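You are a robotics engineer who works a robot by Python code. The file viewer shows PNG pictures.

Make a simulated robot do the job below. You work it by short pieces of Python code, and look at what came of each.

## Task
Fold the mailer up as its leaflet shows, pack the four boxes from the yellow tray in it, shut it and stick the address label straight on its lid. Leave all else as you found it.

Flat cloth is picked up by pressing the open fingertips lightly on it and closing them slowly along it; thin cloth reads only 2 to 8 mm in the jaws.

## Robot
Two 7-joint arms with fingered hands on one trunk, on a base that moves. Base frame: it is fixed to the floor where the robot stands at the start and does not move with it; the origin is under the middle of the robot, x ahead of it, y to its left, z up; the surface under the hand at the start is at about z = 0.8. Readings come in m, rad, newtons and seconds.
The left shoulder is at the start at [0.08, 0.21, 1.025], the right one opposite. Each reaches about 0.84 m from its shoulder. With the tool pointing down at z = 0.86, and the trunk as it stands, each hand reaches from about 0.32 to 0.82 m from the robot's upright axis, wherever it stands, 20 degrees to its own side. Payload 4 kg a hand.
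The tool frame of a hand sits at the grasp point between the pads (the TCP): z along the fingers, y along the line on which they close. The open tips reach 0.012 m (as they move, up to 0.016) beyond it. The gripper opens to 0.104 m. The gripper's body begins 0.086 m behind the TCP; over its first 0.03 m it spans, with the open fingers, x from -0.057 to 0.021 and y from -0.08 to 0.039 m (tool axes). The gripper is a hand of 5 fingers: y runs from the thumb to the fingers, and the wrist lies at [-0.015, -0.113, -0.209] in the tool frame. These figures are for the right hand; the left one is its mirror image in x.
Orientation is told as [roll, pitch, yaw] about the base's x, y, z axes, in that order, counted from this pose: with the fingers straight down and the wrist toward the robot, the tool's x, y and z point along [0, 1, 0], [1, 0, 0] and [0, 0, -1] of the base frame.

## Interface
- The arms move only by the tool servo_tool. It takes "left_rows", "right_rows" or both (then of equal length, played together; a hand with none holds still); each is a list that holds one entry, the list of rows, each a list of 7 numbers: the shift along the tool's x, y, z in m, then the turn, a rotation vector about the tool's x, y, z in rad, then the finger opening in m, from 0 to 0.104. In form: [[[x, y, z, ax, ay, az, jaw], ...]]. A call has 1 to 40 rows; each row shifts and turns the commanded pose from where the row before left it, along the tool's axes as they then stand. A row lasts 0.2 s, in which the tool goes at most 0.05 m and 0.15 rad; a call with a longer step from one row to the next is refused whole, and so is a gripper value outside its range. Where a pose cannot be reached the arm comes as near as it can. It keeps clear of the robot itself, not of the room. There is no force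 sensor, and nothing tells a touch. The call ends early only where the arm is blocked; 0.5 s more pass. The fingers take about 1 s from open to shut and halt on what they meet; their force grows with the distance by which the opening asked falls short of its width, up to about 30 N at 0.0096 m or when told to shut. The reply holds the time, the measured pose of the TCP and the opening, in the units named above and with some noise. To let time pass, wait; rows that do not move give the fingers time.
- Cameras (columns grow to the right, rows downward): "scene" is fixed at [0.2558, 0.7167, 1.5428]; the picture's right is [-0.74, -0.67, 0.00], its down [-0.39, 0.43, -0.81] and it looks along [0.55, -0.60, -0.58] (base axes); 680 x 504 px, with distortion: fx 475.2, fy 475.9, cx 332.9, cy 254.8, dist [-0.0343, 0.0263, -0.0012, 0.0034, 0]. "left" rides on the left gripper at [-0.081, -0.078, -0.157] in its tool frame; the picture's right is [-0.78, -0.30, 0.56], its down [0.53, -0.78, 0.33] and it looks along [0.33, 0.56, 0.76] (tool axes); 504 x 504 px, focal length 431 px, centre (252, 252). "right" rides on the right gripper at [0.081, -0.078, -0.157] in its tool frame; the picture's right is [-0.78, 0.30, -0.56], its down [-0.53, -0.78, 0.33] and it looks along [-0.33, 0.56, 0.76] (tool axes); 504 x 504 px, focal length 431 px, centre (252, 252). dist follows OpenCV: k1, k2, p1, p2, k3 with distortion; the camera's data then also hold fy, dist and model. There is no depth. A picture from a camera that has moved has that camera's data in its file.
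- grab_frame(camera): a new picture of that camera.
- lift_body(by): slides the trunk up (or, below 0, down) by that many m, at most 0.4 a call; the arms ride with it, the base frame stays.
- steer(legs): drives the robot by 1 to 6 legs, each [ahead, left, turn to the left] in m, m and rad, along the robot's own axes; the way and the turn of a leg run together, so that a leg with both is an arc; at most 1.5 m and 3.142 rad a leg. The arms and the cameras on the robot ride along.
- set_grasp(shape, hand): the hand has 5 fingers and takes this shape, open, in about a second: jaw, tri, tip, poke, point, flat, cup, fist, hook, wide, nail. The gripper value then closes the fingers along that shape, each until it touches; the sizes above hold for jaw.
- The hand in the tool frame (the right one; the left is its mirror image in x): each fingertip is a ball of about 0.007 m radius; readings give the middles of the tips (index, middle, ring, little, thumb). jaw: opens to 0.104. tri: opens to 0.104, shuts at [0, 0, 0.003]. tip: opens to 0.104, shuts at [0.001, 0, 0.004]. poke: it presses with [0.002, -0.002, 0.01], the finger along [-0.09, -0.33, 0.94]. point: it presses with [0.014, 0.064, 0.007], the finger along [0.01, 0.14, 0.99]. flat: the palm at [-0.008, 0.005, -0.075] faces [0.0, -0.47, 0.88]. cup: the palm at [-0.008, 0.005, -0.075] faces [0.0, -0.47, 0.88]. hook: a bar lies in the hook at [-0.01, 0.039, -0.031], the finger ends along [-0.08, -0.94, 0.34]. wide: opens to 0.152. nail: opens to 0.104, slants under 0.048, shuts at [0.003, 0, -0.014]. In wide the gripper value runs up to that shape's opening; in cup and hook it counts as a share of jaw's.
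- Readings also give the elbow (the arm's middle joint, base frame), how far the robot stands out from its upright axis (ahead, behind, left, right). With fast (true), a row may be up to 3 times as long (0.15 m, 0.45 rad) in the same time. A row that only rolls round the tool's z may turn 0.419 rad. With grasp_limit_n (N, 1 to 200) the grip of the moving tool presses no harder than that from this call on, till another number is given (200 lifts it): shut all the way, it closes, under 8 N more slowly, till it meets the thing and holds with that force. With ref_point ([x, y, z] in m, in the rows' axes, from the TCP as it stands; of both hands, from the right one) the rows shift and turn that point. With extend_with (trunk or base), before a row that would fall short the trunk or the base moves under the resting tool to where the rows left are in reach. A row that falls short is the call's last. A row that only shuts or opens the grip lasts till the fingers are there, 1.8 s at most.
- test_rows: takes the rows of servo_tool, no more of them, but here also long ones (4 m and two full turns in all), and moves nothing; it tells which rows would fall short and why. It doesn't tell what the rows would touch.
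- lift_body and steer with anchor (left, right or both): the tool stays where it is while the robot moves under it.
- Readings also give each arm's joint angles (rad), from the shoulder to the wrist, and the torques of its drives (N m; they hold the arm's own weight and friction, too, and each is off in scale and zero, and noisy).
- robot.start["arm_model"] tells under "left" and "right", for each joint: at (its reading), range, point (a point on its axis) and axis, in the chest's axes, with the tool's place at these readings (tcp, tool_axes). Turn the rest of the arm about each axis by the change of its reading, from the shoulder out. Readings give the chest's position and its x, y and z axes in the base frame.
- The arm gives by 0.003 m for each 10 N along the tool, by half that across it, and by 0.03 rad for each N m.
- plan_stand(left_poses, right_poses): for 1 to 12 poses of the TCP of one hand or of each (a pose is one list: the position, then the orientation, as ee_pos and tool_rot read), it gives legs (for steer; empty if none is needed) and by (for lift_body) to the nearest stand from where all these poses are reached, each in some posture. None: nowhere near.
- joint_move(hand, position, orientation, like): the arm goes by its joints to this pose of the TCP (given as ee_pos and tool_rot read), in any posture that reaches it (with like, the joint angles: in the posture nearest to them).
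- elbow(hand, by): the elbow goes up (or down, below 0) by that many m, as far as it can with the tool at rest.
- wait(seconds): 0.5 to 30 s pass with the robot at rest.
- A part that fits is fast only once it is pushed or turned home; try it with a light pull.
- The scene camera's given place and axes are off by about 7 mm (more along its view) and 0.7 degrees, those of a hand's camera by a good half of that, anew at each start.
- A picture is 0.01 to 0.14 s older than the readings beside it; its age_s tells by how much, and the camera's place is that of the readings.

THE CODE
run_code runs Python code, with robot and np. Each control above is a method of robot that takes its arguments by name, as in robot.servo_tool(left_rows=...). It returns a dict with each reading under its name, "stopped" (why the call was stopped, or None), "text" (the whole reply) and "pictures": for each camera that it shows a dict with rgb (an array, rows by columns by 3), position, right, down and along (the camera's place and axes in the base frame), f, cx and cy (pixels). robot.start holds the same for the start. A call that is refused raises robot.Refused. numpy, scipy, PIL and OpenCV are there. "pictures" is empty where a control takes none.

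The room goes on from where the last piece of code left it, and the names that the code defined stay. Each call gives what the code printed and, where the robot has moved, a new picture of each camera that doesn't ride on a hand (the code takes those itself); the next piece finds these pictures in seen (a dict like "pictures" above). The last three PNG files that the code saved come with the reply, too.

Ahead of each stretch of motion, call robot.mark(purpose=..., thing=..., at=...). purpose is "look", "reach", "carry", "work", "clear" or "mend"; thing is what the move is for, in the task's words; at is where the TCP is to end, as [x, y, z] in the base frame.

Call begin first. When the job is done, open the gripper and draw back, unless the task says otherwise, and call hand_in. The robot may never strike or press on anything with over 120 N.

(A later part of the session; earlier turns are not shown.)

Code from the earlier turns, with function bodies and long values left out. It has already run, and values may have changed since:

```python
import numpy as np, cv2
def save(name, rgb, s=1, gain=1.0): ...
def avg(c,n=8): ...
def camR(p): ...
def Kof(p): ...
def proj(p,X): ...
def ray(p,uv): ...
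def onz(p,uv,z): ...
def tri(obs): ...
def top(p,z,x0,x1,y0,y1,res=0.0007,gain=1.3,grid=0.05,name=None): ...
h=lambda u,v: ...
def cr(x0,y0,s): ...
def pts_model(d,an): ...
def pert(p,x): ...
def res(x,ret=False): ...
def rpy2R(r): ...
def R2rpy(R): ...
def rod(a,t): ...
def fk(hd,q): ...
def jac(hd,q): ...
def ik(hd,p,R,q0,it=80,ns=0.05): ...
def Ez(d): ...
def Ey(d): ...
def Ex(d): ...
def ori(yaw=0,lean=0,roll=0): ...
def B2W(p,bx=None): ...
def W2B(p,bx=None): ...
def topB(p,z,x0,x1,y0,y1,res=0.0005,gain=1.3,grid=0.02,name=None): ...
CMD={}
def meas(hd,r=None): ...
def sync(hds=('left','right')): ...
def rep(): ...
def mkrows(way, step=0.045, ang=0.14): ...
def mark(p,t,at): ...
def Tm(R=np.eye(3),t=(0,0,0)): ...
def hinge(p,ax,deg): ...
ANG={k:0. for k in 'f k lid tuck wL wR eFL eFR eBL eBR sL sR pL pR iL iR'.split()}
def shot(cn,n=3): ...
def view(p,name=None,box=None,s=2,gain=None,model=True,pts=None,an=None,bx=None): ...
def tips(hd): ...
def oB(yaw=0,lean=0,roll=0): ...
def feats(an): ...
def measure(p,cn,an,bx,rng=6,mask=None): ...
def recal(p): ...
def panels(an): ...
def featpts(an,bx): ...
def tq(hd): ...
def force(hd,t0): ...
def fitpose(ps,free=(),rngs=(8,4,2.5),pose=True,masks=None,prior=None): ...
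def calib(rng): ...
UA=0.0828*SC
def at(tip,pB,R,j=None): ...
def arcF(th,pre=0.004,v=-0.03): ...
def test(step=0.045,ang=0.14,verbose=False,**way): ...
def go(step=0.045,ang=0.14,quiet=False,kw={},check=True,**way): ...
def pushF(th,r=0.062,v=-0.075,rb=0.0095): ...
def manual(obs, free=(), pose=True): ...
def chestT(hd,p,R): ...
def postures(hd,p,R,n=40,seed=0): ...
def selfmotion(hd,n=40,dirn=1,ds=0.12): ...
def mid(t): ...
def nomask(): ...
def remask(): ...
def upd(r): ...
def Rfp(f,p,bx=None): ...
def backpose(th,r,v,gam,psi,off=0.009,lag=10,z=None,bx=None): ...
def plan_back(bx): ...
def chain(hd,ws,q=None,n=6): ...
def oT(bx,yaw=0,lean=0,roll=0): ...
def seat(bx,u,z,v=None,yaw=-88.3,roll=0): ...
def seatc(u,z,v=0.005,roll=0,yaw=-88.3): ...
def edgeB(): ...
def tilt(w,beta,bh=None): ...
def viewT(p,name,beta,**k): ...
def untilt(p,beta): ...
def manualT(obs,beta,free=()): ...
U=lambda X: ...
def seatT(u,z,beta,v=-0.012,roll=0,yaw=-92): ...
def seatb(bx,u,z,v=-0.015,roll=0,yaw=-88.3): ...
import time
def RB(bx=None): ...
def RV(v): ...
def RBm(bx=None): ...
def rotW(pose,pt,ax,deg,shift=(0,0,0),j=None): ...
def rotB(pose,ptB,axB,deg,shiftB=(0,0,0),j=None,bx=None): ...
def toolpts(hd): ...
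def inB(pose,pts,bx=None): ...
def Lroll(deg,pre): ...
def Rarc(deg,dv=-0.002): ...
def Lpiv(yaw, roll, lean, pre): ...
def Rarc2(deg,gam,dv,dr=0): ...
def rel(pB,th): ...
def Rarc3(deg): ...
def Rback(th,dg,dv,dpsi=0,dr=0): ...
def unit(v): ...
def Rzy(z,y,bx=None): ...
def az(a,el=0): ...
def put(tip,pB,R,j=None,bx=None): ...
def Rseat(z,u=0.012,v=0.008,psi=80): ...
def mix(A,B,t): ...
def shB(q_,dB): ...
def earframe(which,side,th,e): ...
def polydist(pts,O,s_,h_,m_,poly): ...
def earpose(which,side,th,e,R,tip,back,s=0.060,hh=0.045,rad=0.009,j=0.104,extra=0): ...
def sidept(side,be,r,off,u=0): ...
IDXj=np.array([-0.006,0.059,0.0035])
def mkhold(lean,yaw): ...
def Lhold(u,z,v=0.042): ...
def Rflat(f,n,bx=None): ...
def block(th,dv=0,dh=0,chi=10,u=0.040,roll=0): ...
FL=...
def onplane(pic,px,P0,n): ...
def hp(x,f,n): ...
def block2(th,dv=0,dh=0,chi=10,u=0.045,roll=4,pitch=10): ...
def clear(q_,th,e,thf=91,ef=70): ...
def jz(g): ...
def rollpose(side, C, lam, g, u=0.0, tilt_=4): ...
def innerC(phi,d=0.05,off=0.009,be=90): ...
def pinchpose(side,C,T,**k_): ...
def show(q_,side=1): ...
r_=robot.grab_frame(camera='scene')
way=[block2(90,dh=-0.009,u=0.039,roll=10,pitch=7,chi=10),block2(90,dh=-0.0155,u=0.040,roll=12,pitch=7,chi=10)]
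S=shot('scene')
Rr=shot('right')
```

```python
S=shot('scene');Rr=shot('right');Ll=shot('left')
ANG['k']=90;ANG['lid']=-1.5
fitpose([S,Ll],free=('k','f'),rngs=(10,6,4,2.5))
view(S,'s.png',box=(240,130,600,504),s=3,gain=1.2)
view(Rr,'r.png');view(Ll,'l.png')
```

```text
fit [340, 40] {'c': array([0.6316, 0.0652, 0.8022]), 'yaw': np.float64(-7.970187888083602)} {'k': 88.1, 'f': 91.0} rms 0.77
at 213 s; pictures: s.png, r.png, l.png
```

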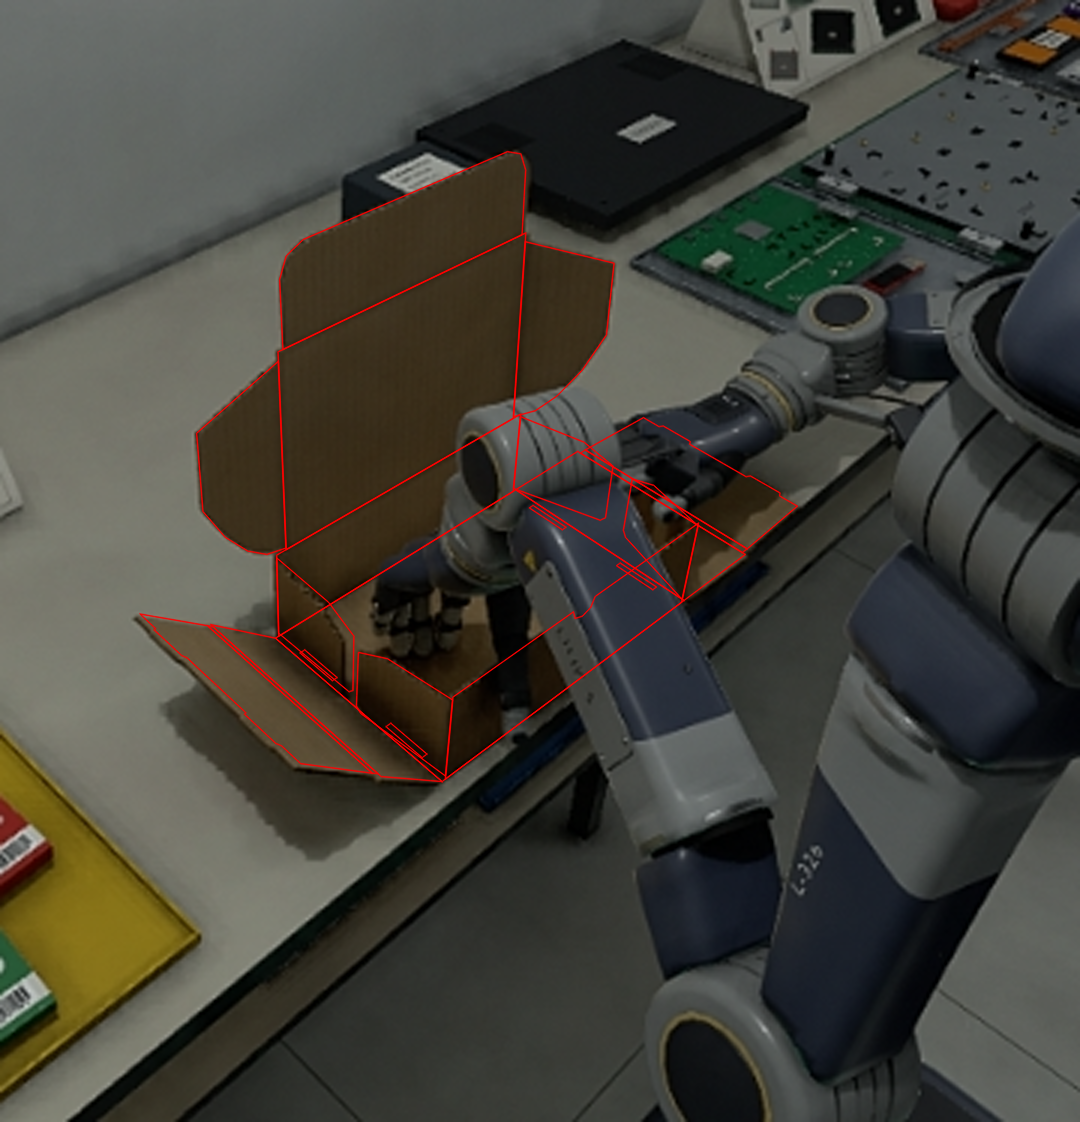

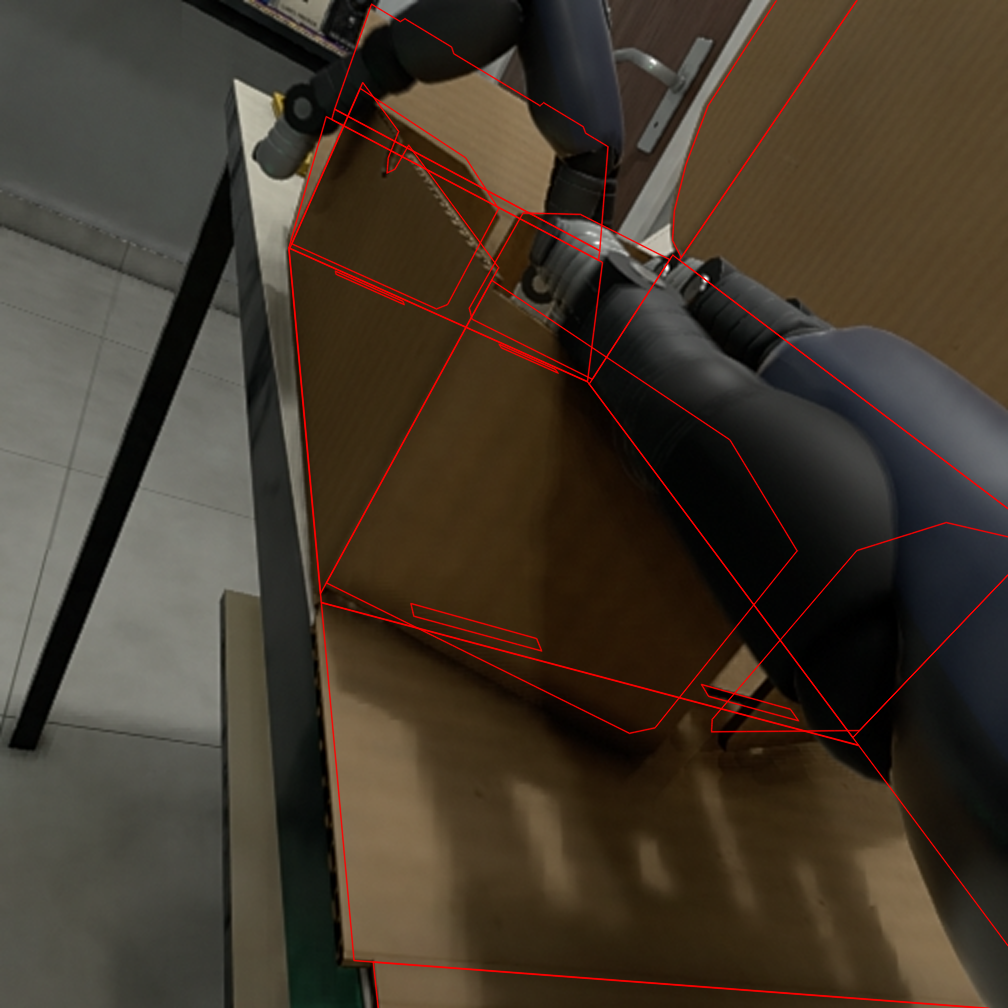

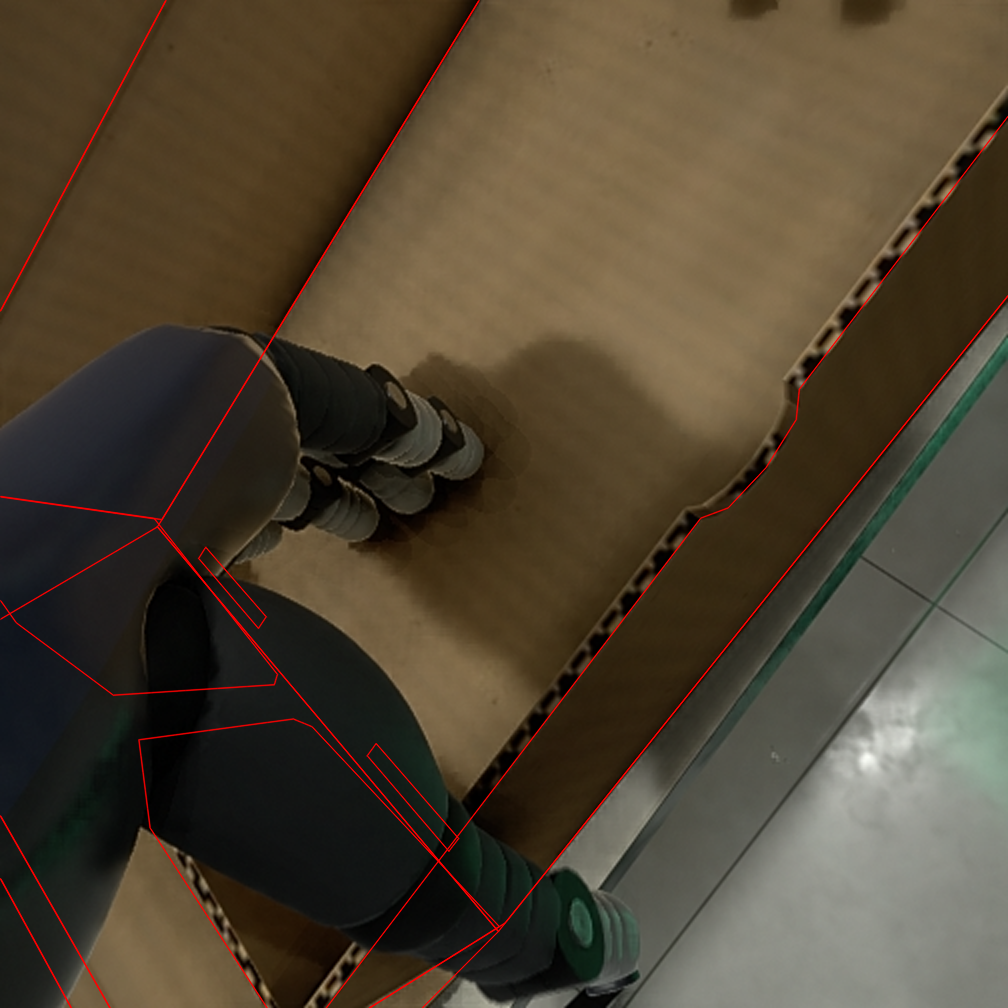

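```python
pl=(CMD['left'][0].copy(),CMD['left'][1].copy(),0.104)
hv=rollpose(1,(0.265,0.135),12,0.104)
out=[shB(pl,(-0.002,0,0.02)),shB(pl,(-0.014,0.005,0.075)),shB(mix(pl,hv,0.3),(-0.015,-0.01,0.085)),shB(mix(pl,hv,0.65),(-0.005,0,0.06)),shB(hv,(0,0,0.01)),rollpose(1,(0.265,0.092),15,0.104),rollpose(1,(0.246,0.077),15,0.104)]
up=[rollpose(1,innerC(0,0.05,o_,b_),15,0.104) for b_,o_ in [(48,0.018),(62,0.012),(75,0.0095),(87,0.009)]]
mark('work','mailer left side wall: raise it against the ears',up[-1][0])
go(left=out+up)
print(tq('left'),tq('right'));print(np.round([W2B(p_) for p_ in tips('right')],4));print(np.round([W2B(p_) for p_ in tips('left')],4))
S=shot('scene',1);Rr=shot('right',1);Ll=shot('left',1)
ANG['sL']=87;ANG['eBL']=89;ANG['eFL']=89
fitpose([S,Ll,Rr],free=('k','f','sL','iL'),rngs=(8,5,2.5))
view(S,'s.png',box=(240,130,600,504),s=3,gain=1.2)
view(Rr,'r.png');view(Ll,'l.png')
```

```text
left B [-0.0107  0.2008  0.1197] err mm [0.5 1.3 0.6] rot [ 0.2 -0.2 -0. ] gap 0.0965 q [ 1.27  0.97 -1.22  1.41  1.82 -1.7  -1.52]
right B [-0.0324 -0.1331  0.0014] err mm [1.2 0.2 3.5] rot [0.5 0.8 0.1] gap 0.0001 q [ 1.26  0.74 -1.91  1.48  2.11 -0.86 -1.45]
t 217.9 stopped None base [0.1974, 0.0248, -0.103] chest [0.2035, 0.0269, 1.204]
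[ 0.71  8.43  3.51  3.33  1.35  0.15 -0.11] [ 0.3   7.37  1.47  2.68 -0.58 -0.09 -0.38]
[[-0.0144 -0.0682  0.0747]
 [ 0.0096 -0.0623  0.0719]
 [ 0.0291 -0.0745  0.0662]
 [ 0.0441 -0.1048  0.058 ]
 [-0.0507 -0.1069  0.0792]]
[[-0.0157  0.1427  0.1312]
 [ 0.0003  0.1432  0.1311]
 [ 0.0173  0.1431  0.1365]
 [ 0.0313  0.1514  0.1554]
 [-0.0104  0.2571  0.1029]]
fit [152, 87, 75] {'c': array([0.6326, 0.0696, 0.8022]), 'yaw': np.float64(-7.211704367813149)} {'k': 87.3, 'f': 91.3, 'sL': 87.3, 'iL': 5.7} rms 1.02
at 218 s; pictures: scene, s.png, r.png, l.png
```

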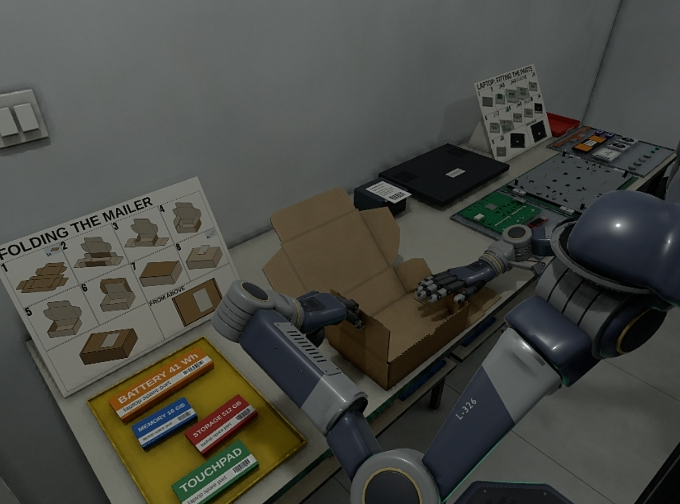

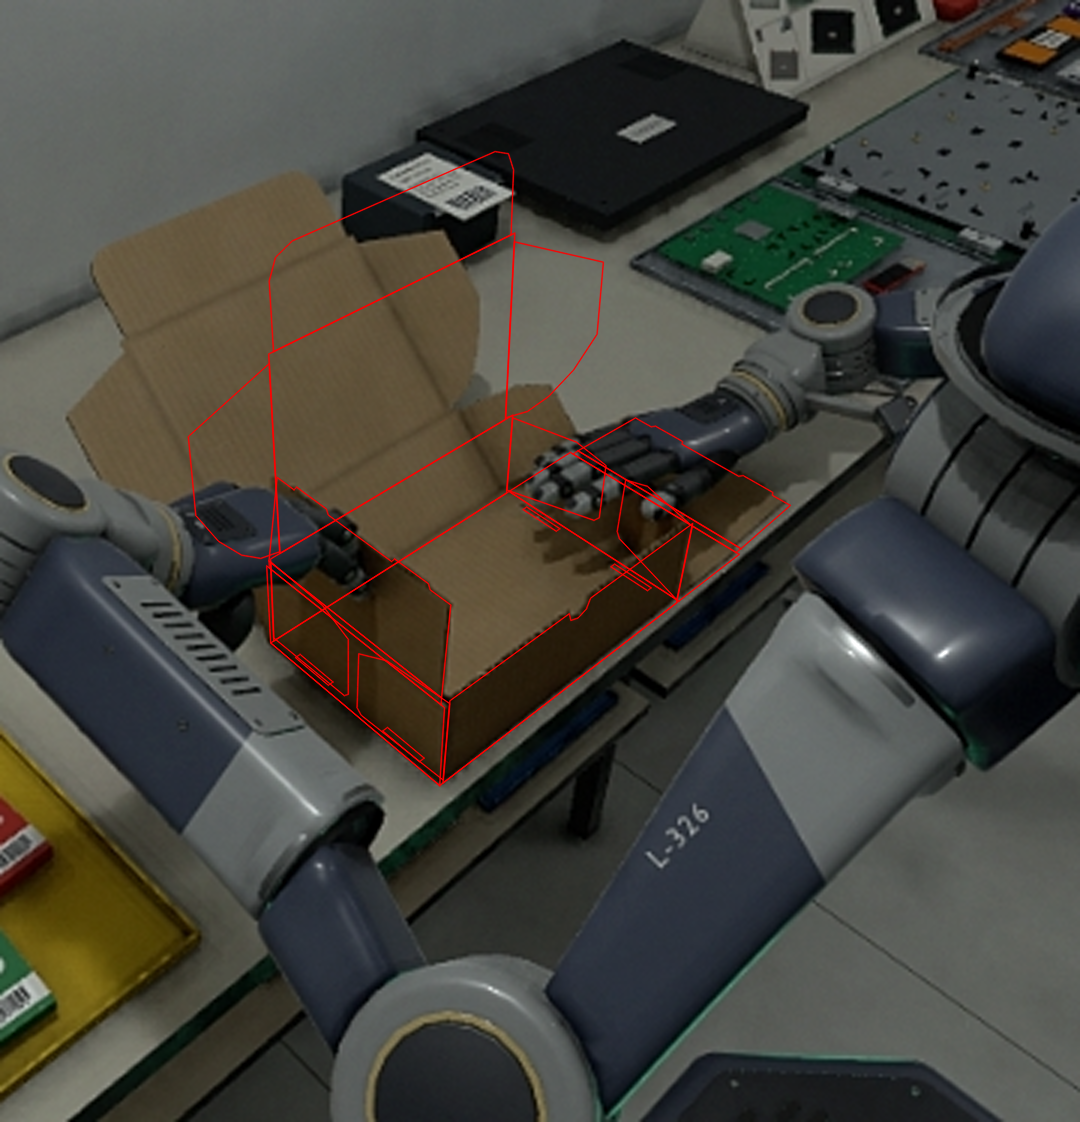

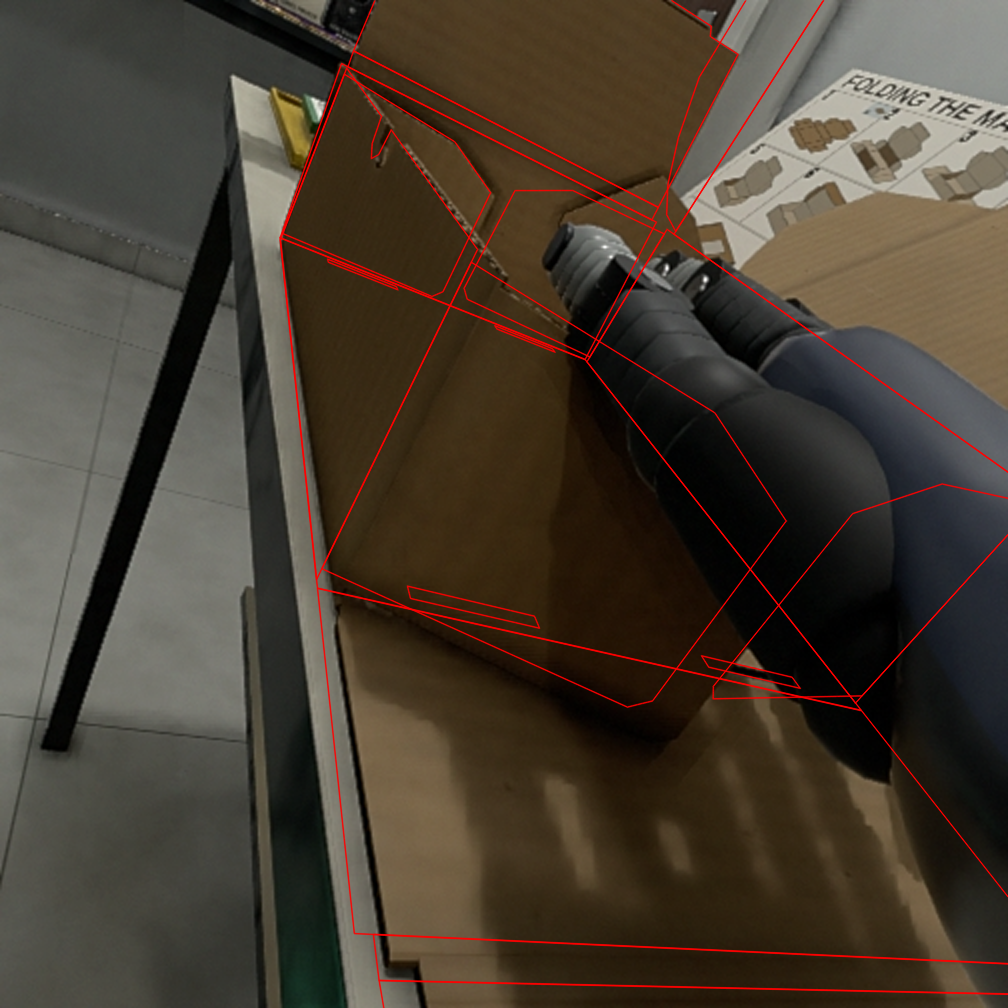

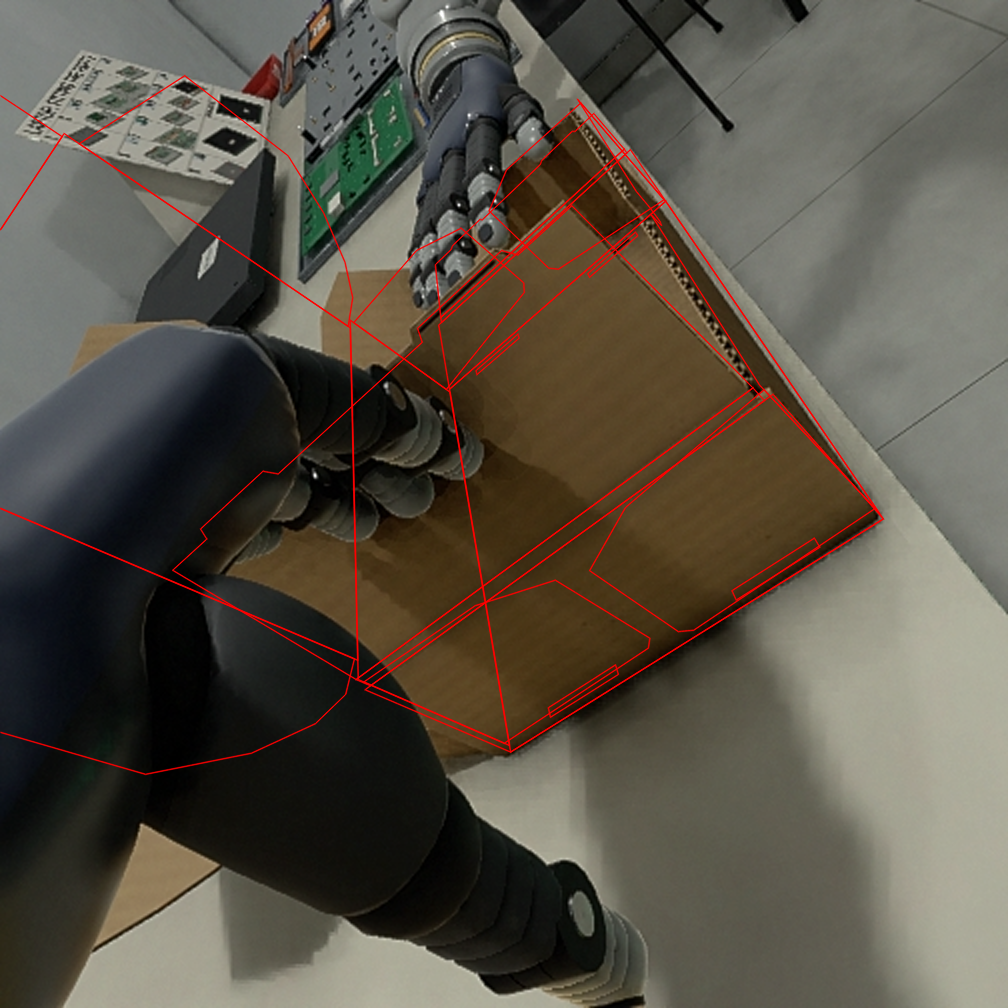

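```python
S=shot('scene');Rr=shot('right');Ll=shot('left')
ANG['k']=39;ANG['lid']=-1;ANG['eBR']=45;ANG['iL']=0;ANG['sL']=88
fitpose([S,Ll],free=('k','sL','iL'),rngs=(10,6,4,2.5))
fitpose([S,Ll],free=('eBR',),rngs=(12,8,4,2.5),pose=False)
view(S,'s.png',box=(300,180,520,400),s=5,gain=1.3)
view(Rr,'r.png');view(Ll,'l.png')
```

```text
fit [386, 112] {'c': array([0.6361, 0.0692, 0.8022]), 'yaw': np.float64(-6.314500281863926)} {'k': 45.1, 'sL': 87.3, 'iL': 4.6} rms 0.81
fit [386, 104] {'c': array([0.6361, 0.0692, 0.8022]), 'yaw': np.float64(-6.314500281259058)} {'eBR': 52.7} rms 0.76
at 221 s; pictures: s.png, r.png, l.png
```

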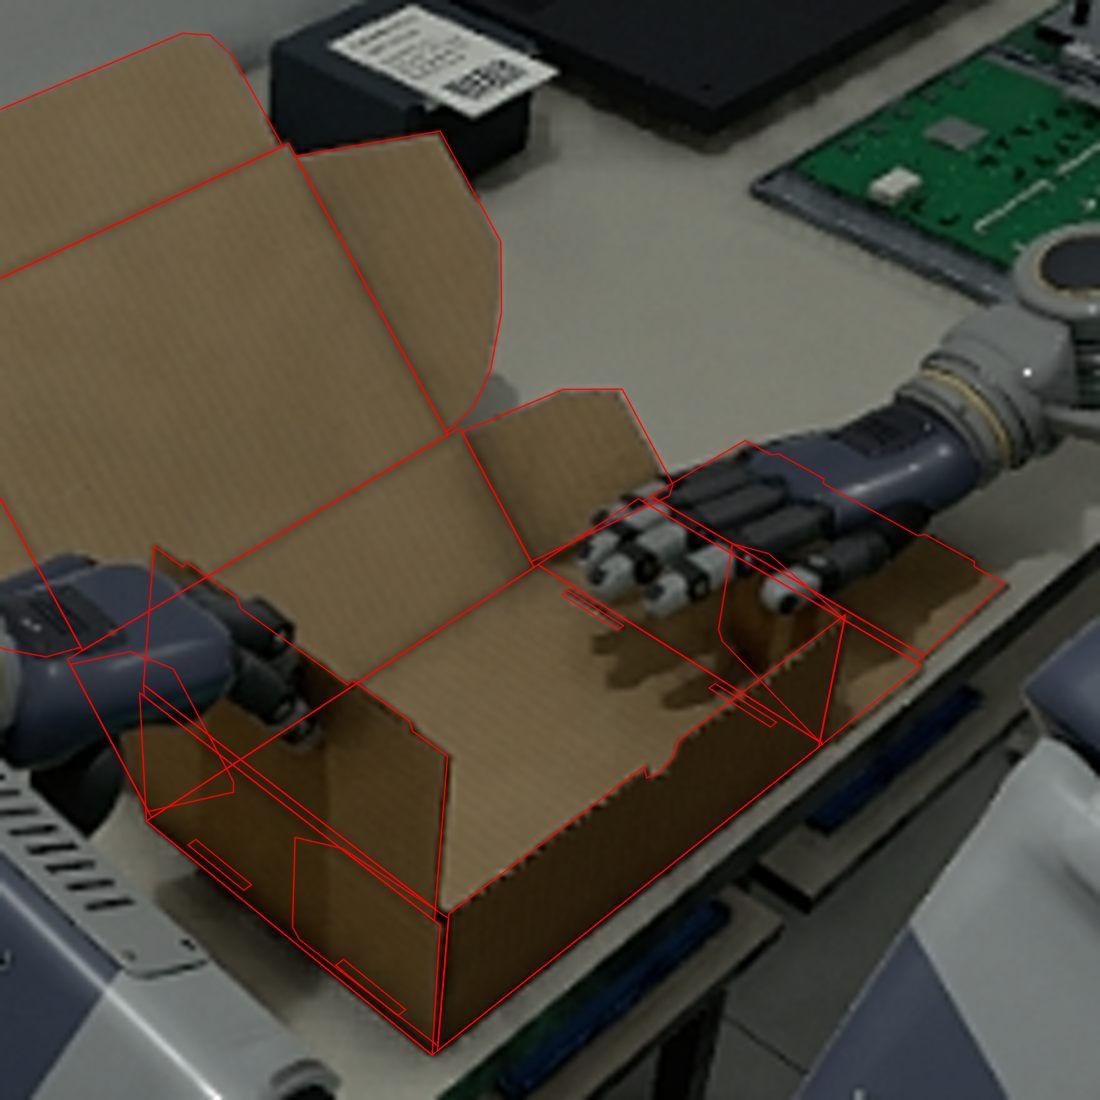

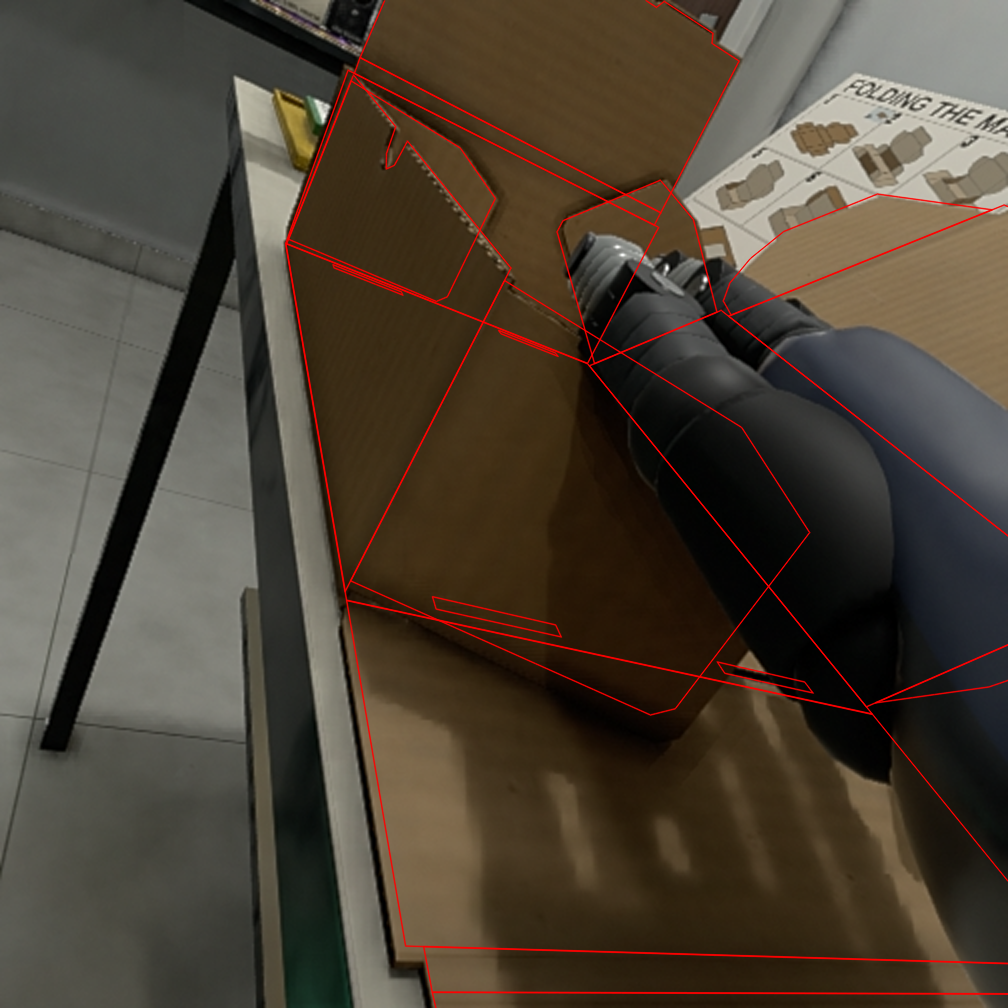

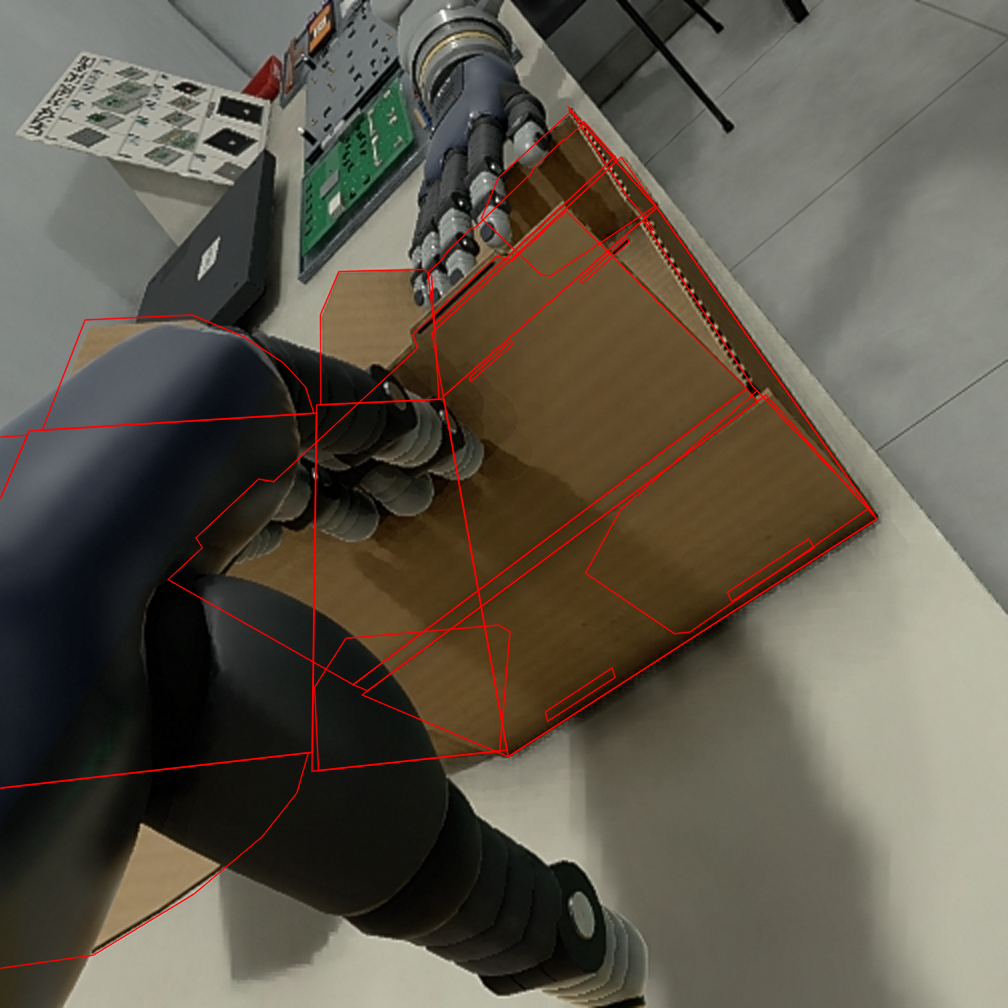

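```python
def Lhold(u,z,v=0.042): return put(IDXj,(u,v,z),mkhold(18,-22),0.104)
dn=[rollpose(1,innerC(0,0.05,o_,b_),15,0.104) for b_,o_ in [(72,0.010),(56,0.014),(42,0.02)]]
hv=rollpose(1,(0.262,0.14),10,0.104)
h1=Lhold(-0.016,0.085)
way=dn+[rollpose(1,(0.262,0.10),15,0.104),hv,shB(mix(hv,h1,0.35),(-0.005,0,0.04)),shB(mix(hv,h1,0.72),(-0.008,0,0.03)),h1,Lhold(-0.012,0.03),Lhold(-0.006,0.012),Lhold(-0.005,-0.004)]
for q_ in way[4:]: show(q_)
mark('mend','mailer: hold base and front wall again',way[-1][0])
go(left=way)
print(tq('left'),tq('right'));print(np.round([W2B(p_) for p_ in tips('left')],4))
S=shot('scene');Rr=shot('right');Ll=shot('left')
ANG['sL']=43;ANG['iL']=0;ANG['eBL']=70
fitpose([S,Ll],free=('k','sL','f'),rngs=(8,4,2.5))
view(S,'s.png',box=(240,130,600,504),s=3,gain=1.2)
view(Rr,'r.png');view(Ll,'l.png')
```

```text
0.104 [[0.0, 0.262, 0.14], [-0.011, 0.379, 0.12], [-0.008, 0.329, 0.208], [-0.011, 0.468, 0.319], [-0.103, 0.424, 0.268]]
0.104 [[-0.001, 0.183, 0.161], [-0.059, 0.287, 0.16], [-0.025, 0.233, 0.238], [-0.064, 0.347, 0.37], [-0.139, 0.275, 0.321]]
0.104 [[-0.007, 0.109, 0.13], [-0.103, 0.178, 0.152], [-0.037, 0.135, 0.216], [-0.099, 0.206, 0.368], [-0.144, 0.115, 0.315]]
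0.104 [[-0.01, 0.058, 0.085], [-0.118, 0.09, 0.123], [-0.036, 0.065, 0.176], [-0.099, 0.098, 0.34], [-0.119, 0.003, 0.28]]
0.104 [[-0.006, 0.058, 0.03], [-0.114, 0.09, 0.068], [-0.032, 0.065, 0.121], [-0.095, 0.098, 0.285], [-0.115, 0.003, 0.225]]
0.104 [[0.0, 0.058, 0.012], [-0.108, 0.09, 0.05], [-0.026, 0.065, 0.103], [-0.089, 0.098, 0.267], [-0.109, 0.003, 0.207]]
0.104 [[0.001, 0.058, -0.004], [-0.107, 0.09, 0.034], [-0.025, 0.065, 0.087], [-0.088, 0.098, 0.251], [-0.108, 0.003, 0.191]]
left B [-0.054   0.0654  0.026 ] err mm [-0.2 -2.8  8.4] rot [-0.7 -2.   0.1] gap 0.0932 q [ 1.12  0.87 -1.78  1.99  0.67 -1.37  0.52]
right B [-0.0422 -0.1381  0.0016] err mm [-0.8 -1.3  3.7] rot [0.4 0.5 0.1] gap 0.0001 q [ 1.26  0.74 -1.91  1.48  2.1  -0.86 -1.45]
t 226.2 stopped None base [0.1973, 0.0248, -0.103] chest [0.1993, 0.0257, 1.203]
[ 1.11  3.3  -2.53 -1.3   0.36 -0.71 -0.07] [ 0.56  7.57  2.12  2.6  -0.44  0.13 -0.33]
[[-0.0039  0.0398  0.0066]
 [-0.0018  0.0566  0.0093]
 [ 0.01    0.0701  0.0093]
 [ 0.0177  0.0835  0.0289]
 [-0.109   0.0878  0.0418]]
fit [359, 48] {'c': array([0.6354, 0.0683, 0.8022]), 'yaw': np.float64(-6.153963255784692)} {'k': 44.4, 'sL': 40.4, 'f': 92.2} rms 0.76
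at 226 s; pictures: scene, s.png, r.png, l.png
```

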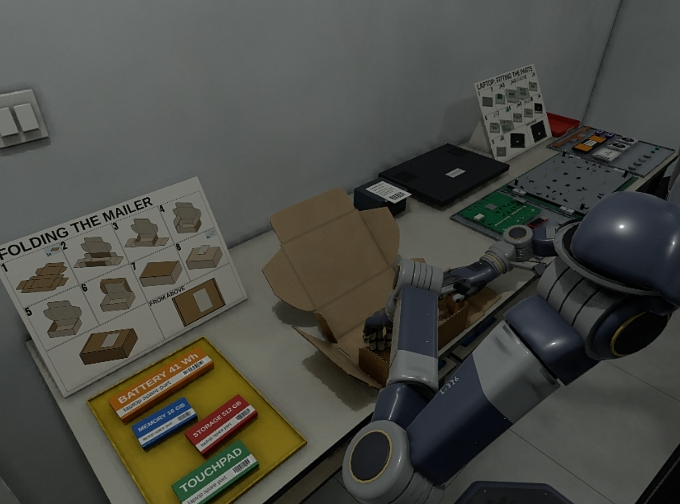

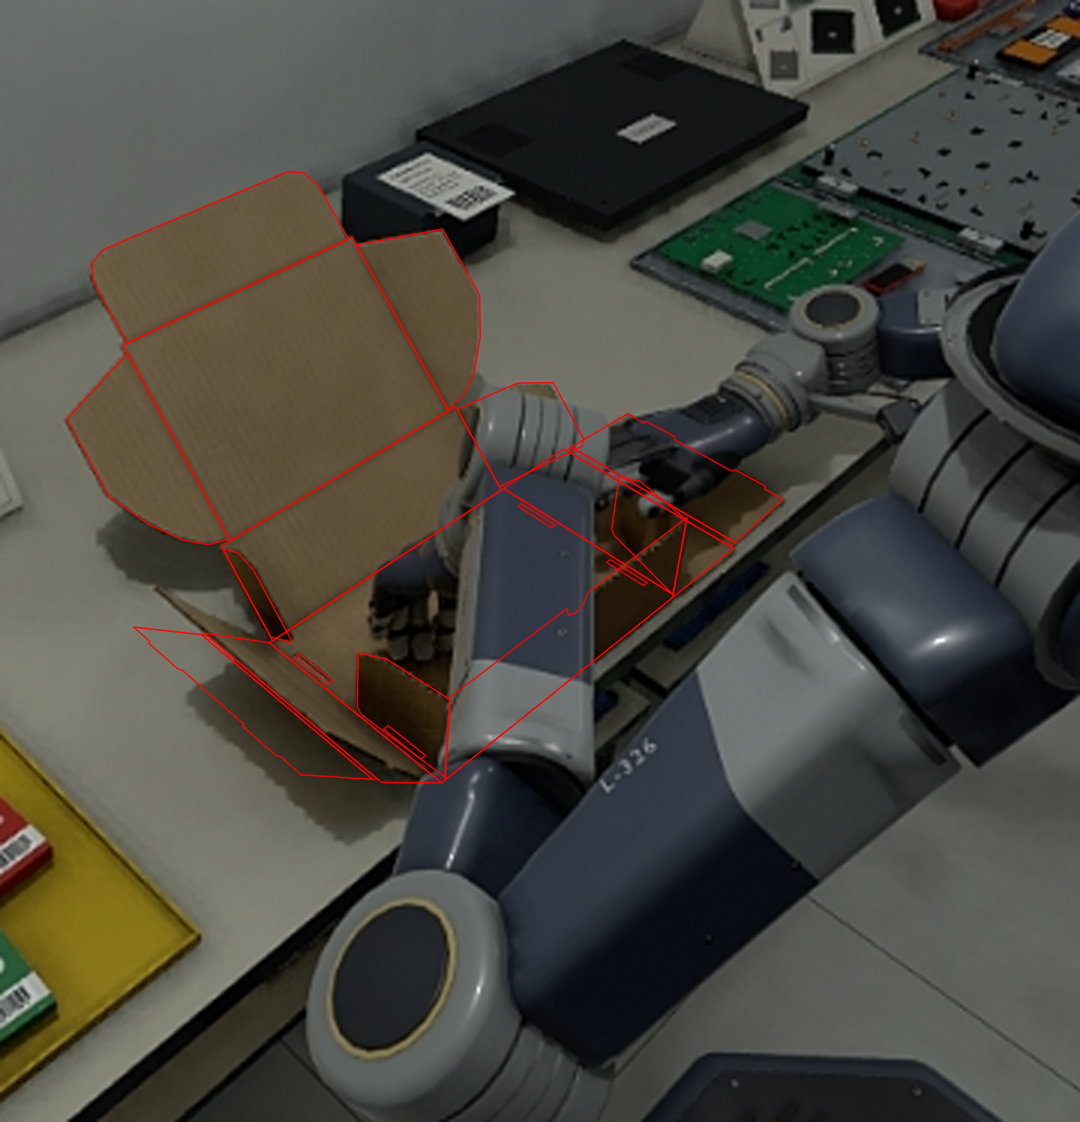

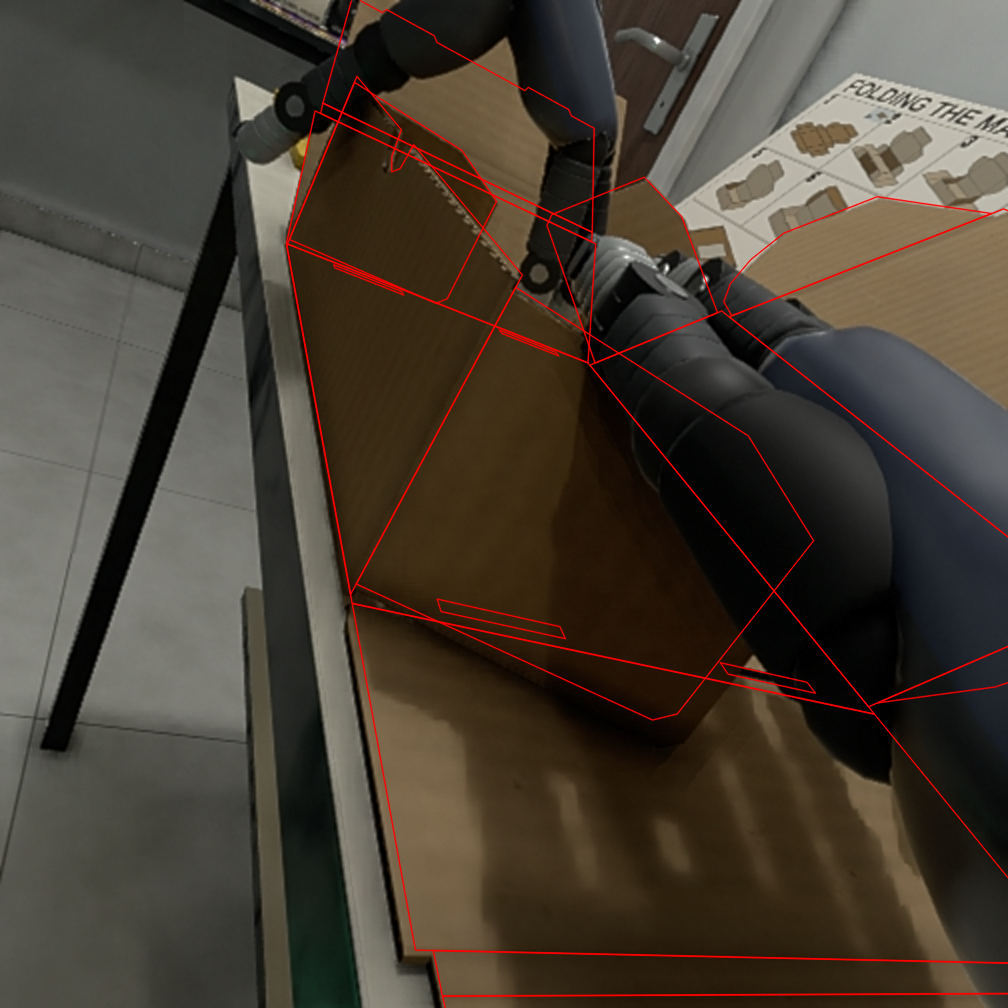

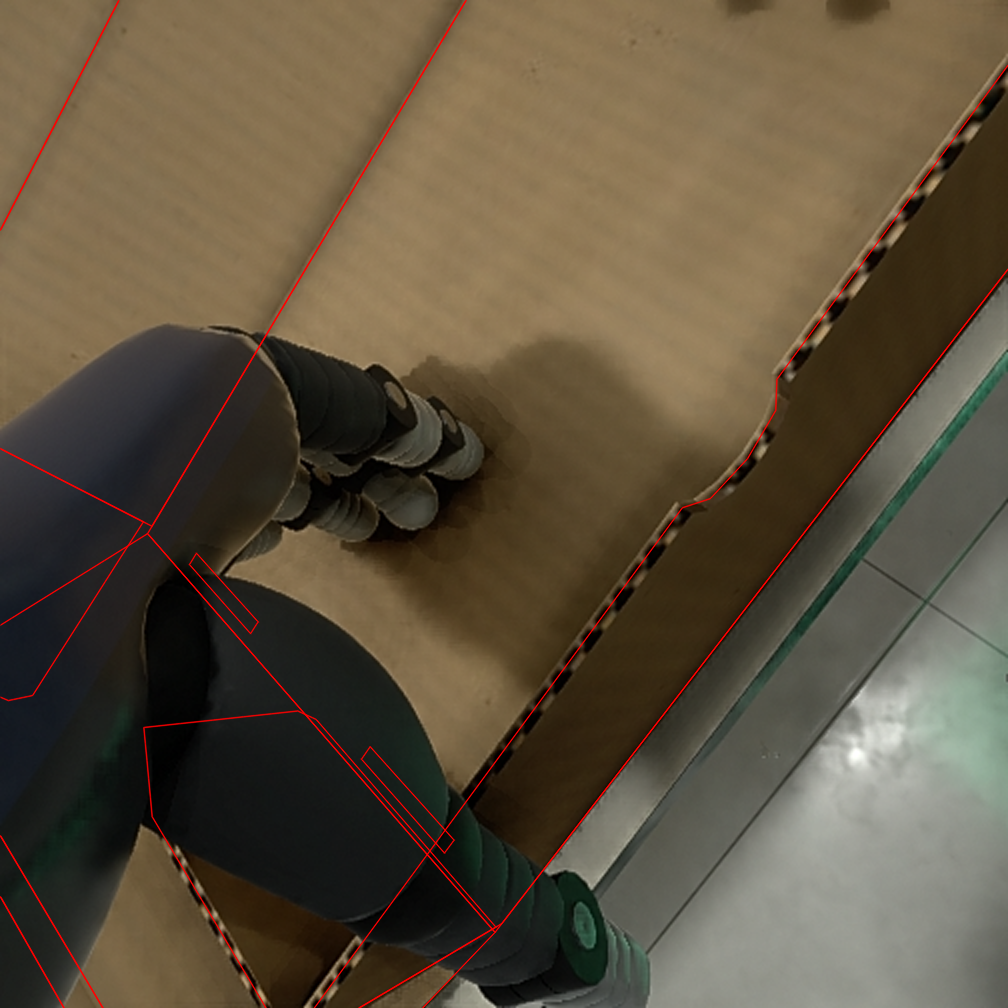

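```python
print(np.round(toolpts('right')-FL,4))
pr=(CMD['right'][0].copy(),CMD['right'][1].copy(),0.104)
LIT2=hp(-0.0522,0.027,-0.074)
def block3(th,dv=0,dh=0,chi=25,u=0.049,roll=9,pitch=9):
    R_=Rflat(az(90-chi,pitch),az(90-chi,pitch-90))
    q_=put(LIT2,(u,-0.133,0.0713+0.007+dh),R_,0.104)
    q_=rotB(q_,(u,-0.133,0.078+dh),az(90-chi),roll,(0,dv,0))
    return rotB(q_,(UA,0,0),(0,1,0),90-th,(0,0,0),0.104)
def cl(q_,*a_): return {k_:[float(x_) for x_ in v_] for k_,v_ in clear(q_,*a_).items()}
for ro in (7,9,11,13): print(ro,cl(block3(90,roll=ro),90,74))
print(np.round(inB(block3(90),list(FL)+[[-0.015,-0.113,-0.209],[0.081,-0.078,-0.157]]),3).tolist())
print(np.round(inB(block3(45),list(FL)+[[-0.015,-0.113,-0.209],[0.081,-0.078,-0.157]]),3).tolist())
way=[shB(pr,(-0.003,-0.005,0.025)),shB(pr,(0.0,-0.05,0.045)),shB(pr,(0.01,-0.125,0.035))]
mark('mend','mailer rear right ear: fold it in again',way[-1][0])
go(right=way)
S=shot('scene');Rr=shot('right');Ll=shot('left')
ANG['sL']=52;ANG['f']=89
fitpose([S,Rr,Ll],free=('k','sL','f','eBR','eFR','iL'),rngs=(10,6,4,2.5))
view(S,'s.png',box=(240,130,600,504),s=3,gain=1.2)
view(Rr,'r.png')
```

```text
[[ 0.0005 -0.0009  0.001 ]
 [ 0.0002 -0.0009  0.0011]
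 [-0.0003  0.0009  0.0006]
 [ 0.0006 -0.0013  0.0008]
 [-0.0047  0.0018 -0.0012]]
7 {'idx': [33.1, 12.6, 68.5], 'mid': [21.3, 20.1, 49.3], 'ring': [8.4, 26.6, 30.8], 'lit': [-0.2, 38.5, 10.6], 'th': [45.3, -2.4, 94.9]}
9 {'idx': [34.4, 14.6, 67.8], 'mid': [22.3, 21.5, 48.8], 'ring': [9.0, 27.4, 30.4], 'lit': [-0.2, 38.7, 10.7], 'th': [46.4, 0.5, 94.0]}
11 {'idx': [35.8, 16.7, 67.0], 'mid': [23.3, 23.0, 48.2], 'ring': [9.6, 28.2, 30.1], 'lit': [-0.2, 38.9, 10.7], 'th': [47.5, 3.3, 93.1]}
13 {'idx': [37.1, 18.7, 66.1], 'mid': [24.2, 24.4, 47.6], 'ring': [10.1, 29.0, 29.7], 'lit': [-0.2, 39.1, 10.8], 'th': [48.7, 6.1, 92.1]}
[[0.012, -0.064, 0.089], [0.037, -0.064, 0.089], [0.052, -0.081, 0.082], [0.062, -0.113, 0.075], [-0.034, -0.092, 0.086], [-0.079, -0.328, 0.106], [-0.143, -0.233, 0.1]]
[[0.096, -0.064, 0.112], [0.113, -0.064, 0.094], [0.119, -0.081, 0.079], [0.121, -0.113, 0.067], [0.061, -0.092, 0.142], [0.043, -0.328, 0.188], [-0.006, -0.233, 0.23]]
left B [-0.0539  0.0657  0.0277] err mm [-0.8 -3.6 10.1] rot [-1.  -2.5  0.1] gap 0.0903 q [ 1.14  0.87 -1.8   2.01  0.65 -1.36  0.53]
right B [-0.0316 -0.2637  0.0342] err mm [-0.3 -3.   1.3] rot [ 0.1  0.1 -0. ] gap 0.0001 q [ 1.41  0.91 -1.81  1.38  2.25 -1.18 -1.54]
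t 228.1 stopped None base [0.1973, 0.0248, -0.103] chest [0.1991, 0.0258, 1.2031]
fit [378, 199, 19] {'c': array([0.6362, 0.0689, 0.8022]), 'yaw': np.float64(-6.499484582010869)} {'k': 44.0, 'sL': 56.7, 'f': 87.5, 'eBR': 63.1, 'eFR': 63.3, 'iL': -12.9} rms 0.79
at 229 s; pictures: scene, s.png, r.png
```

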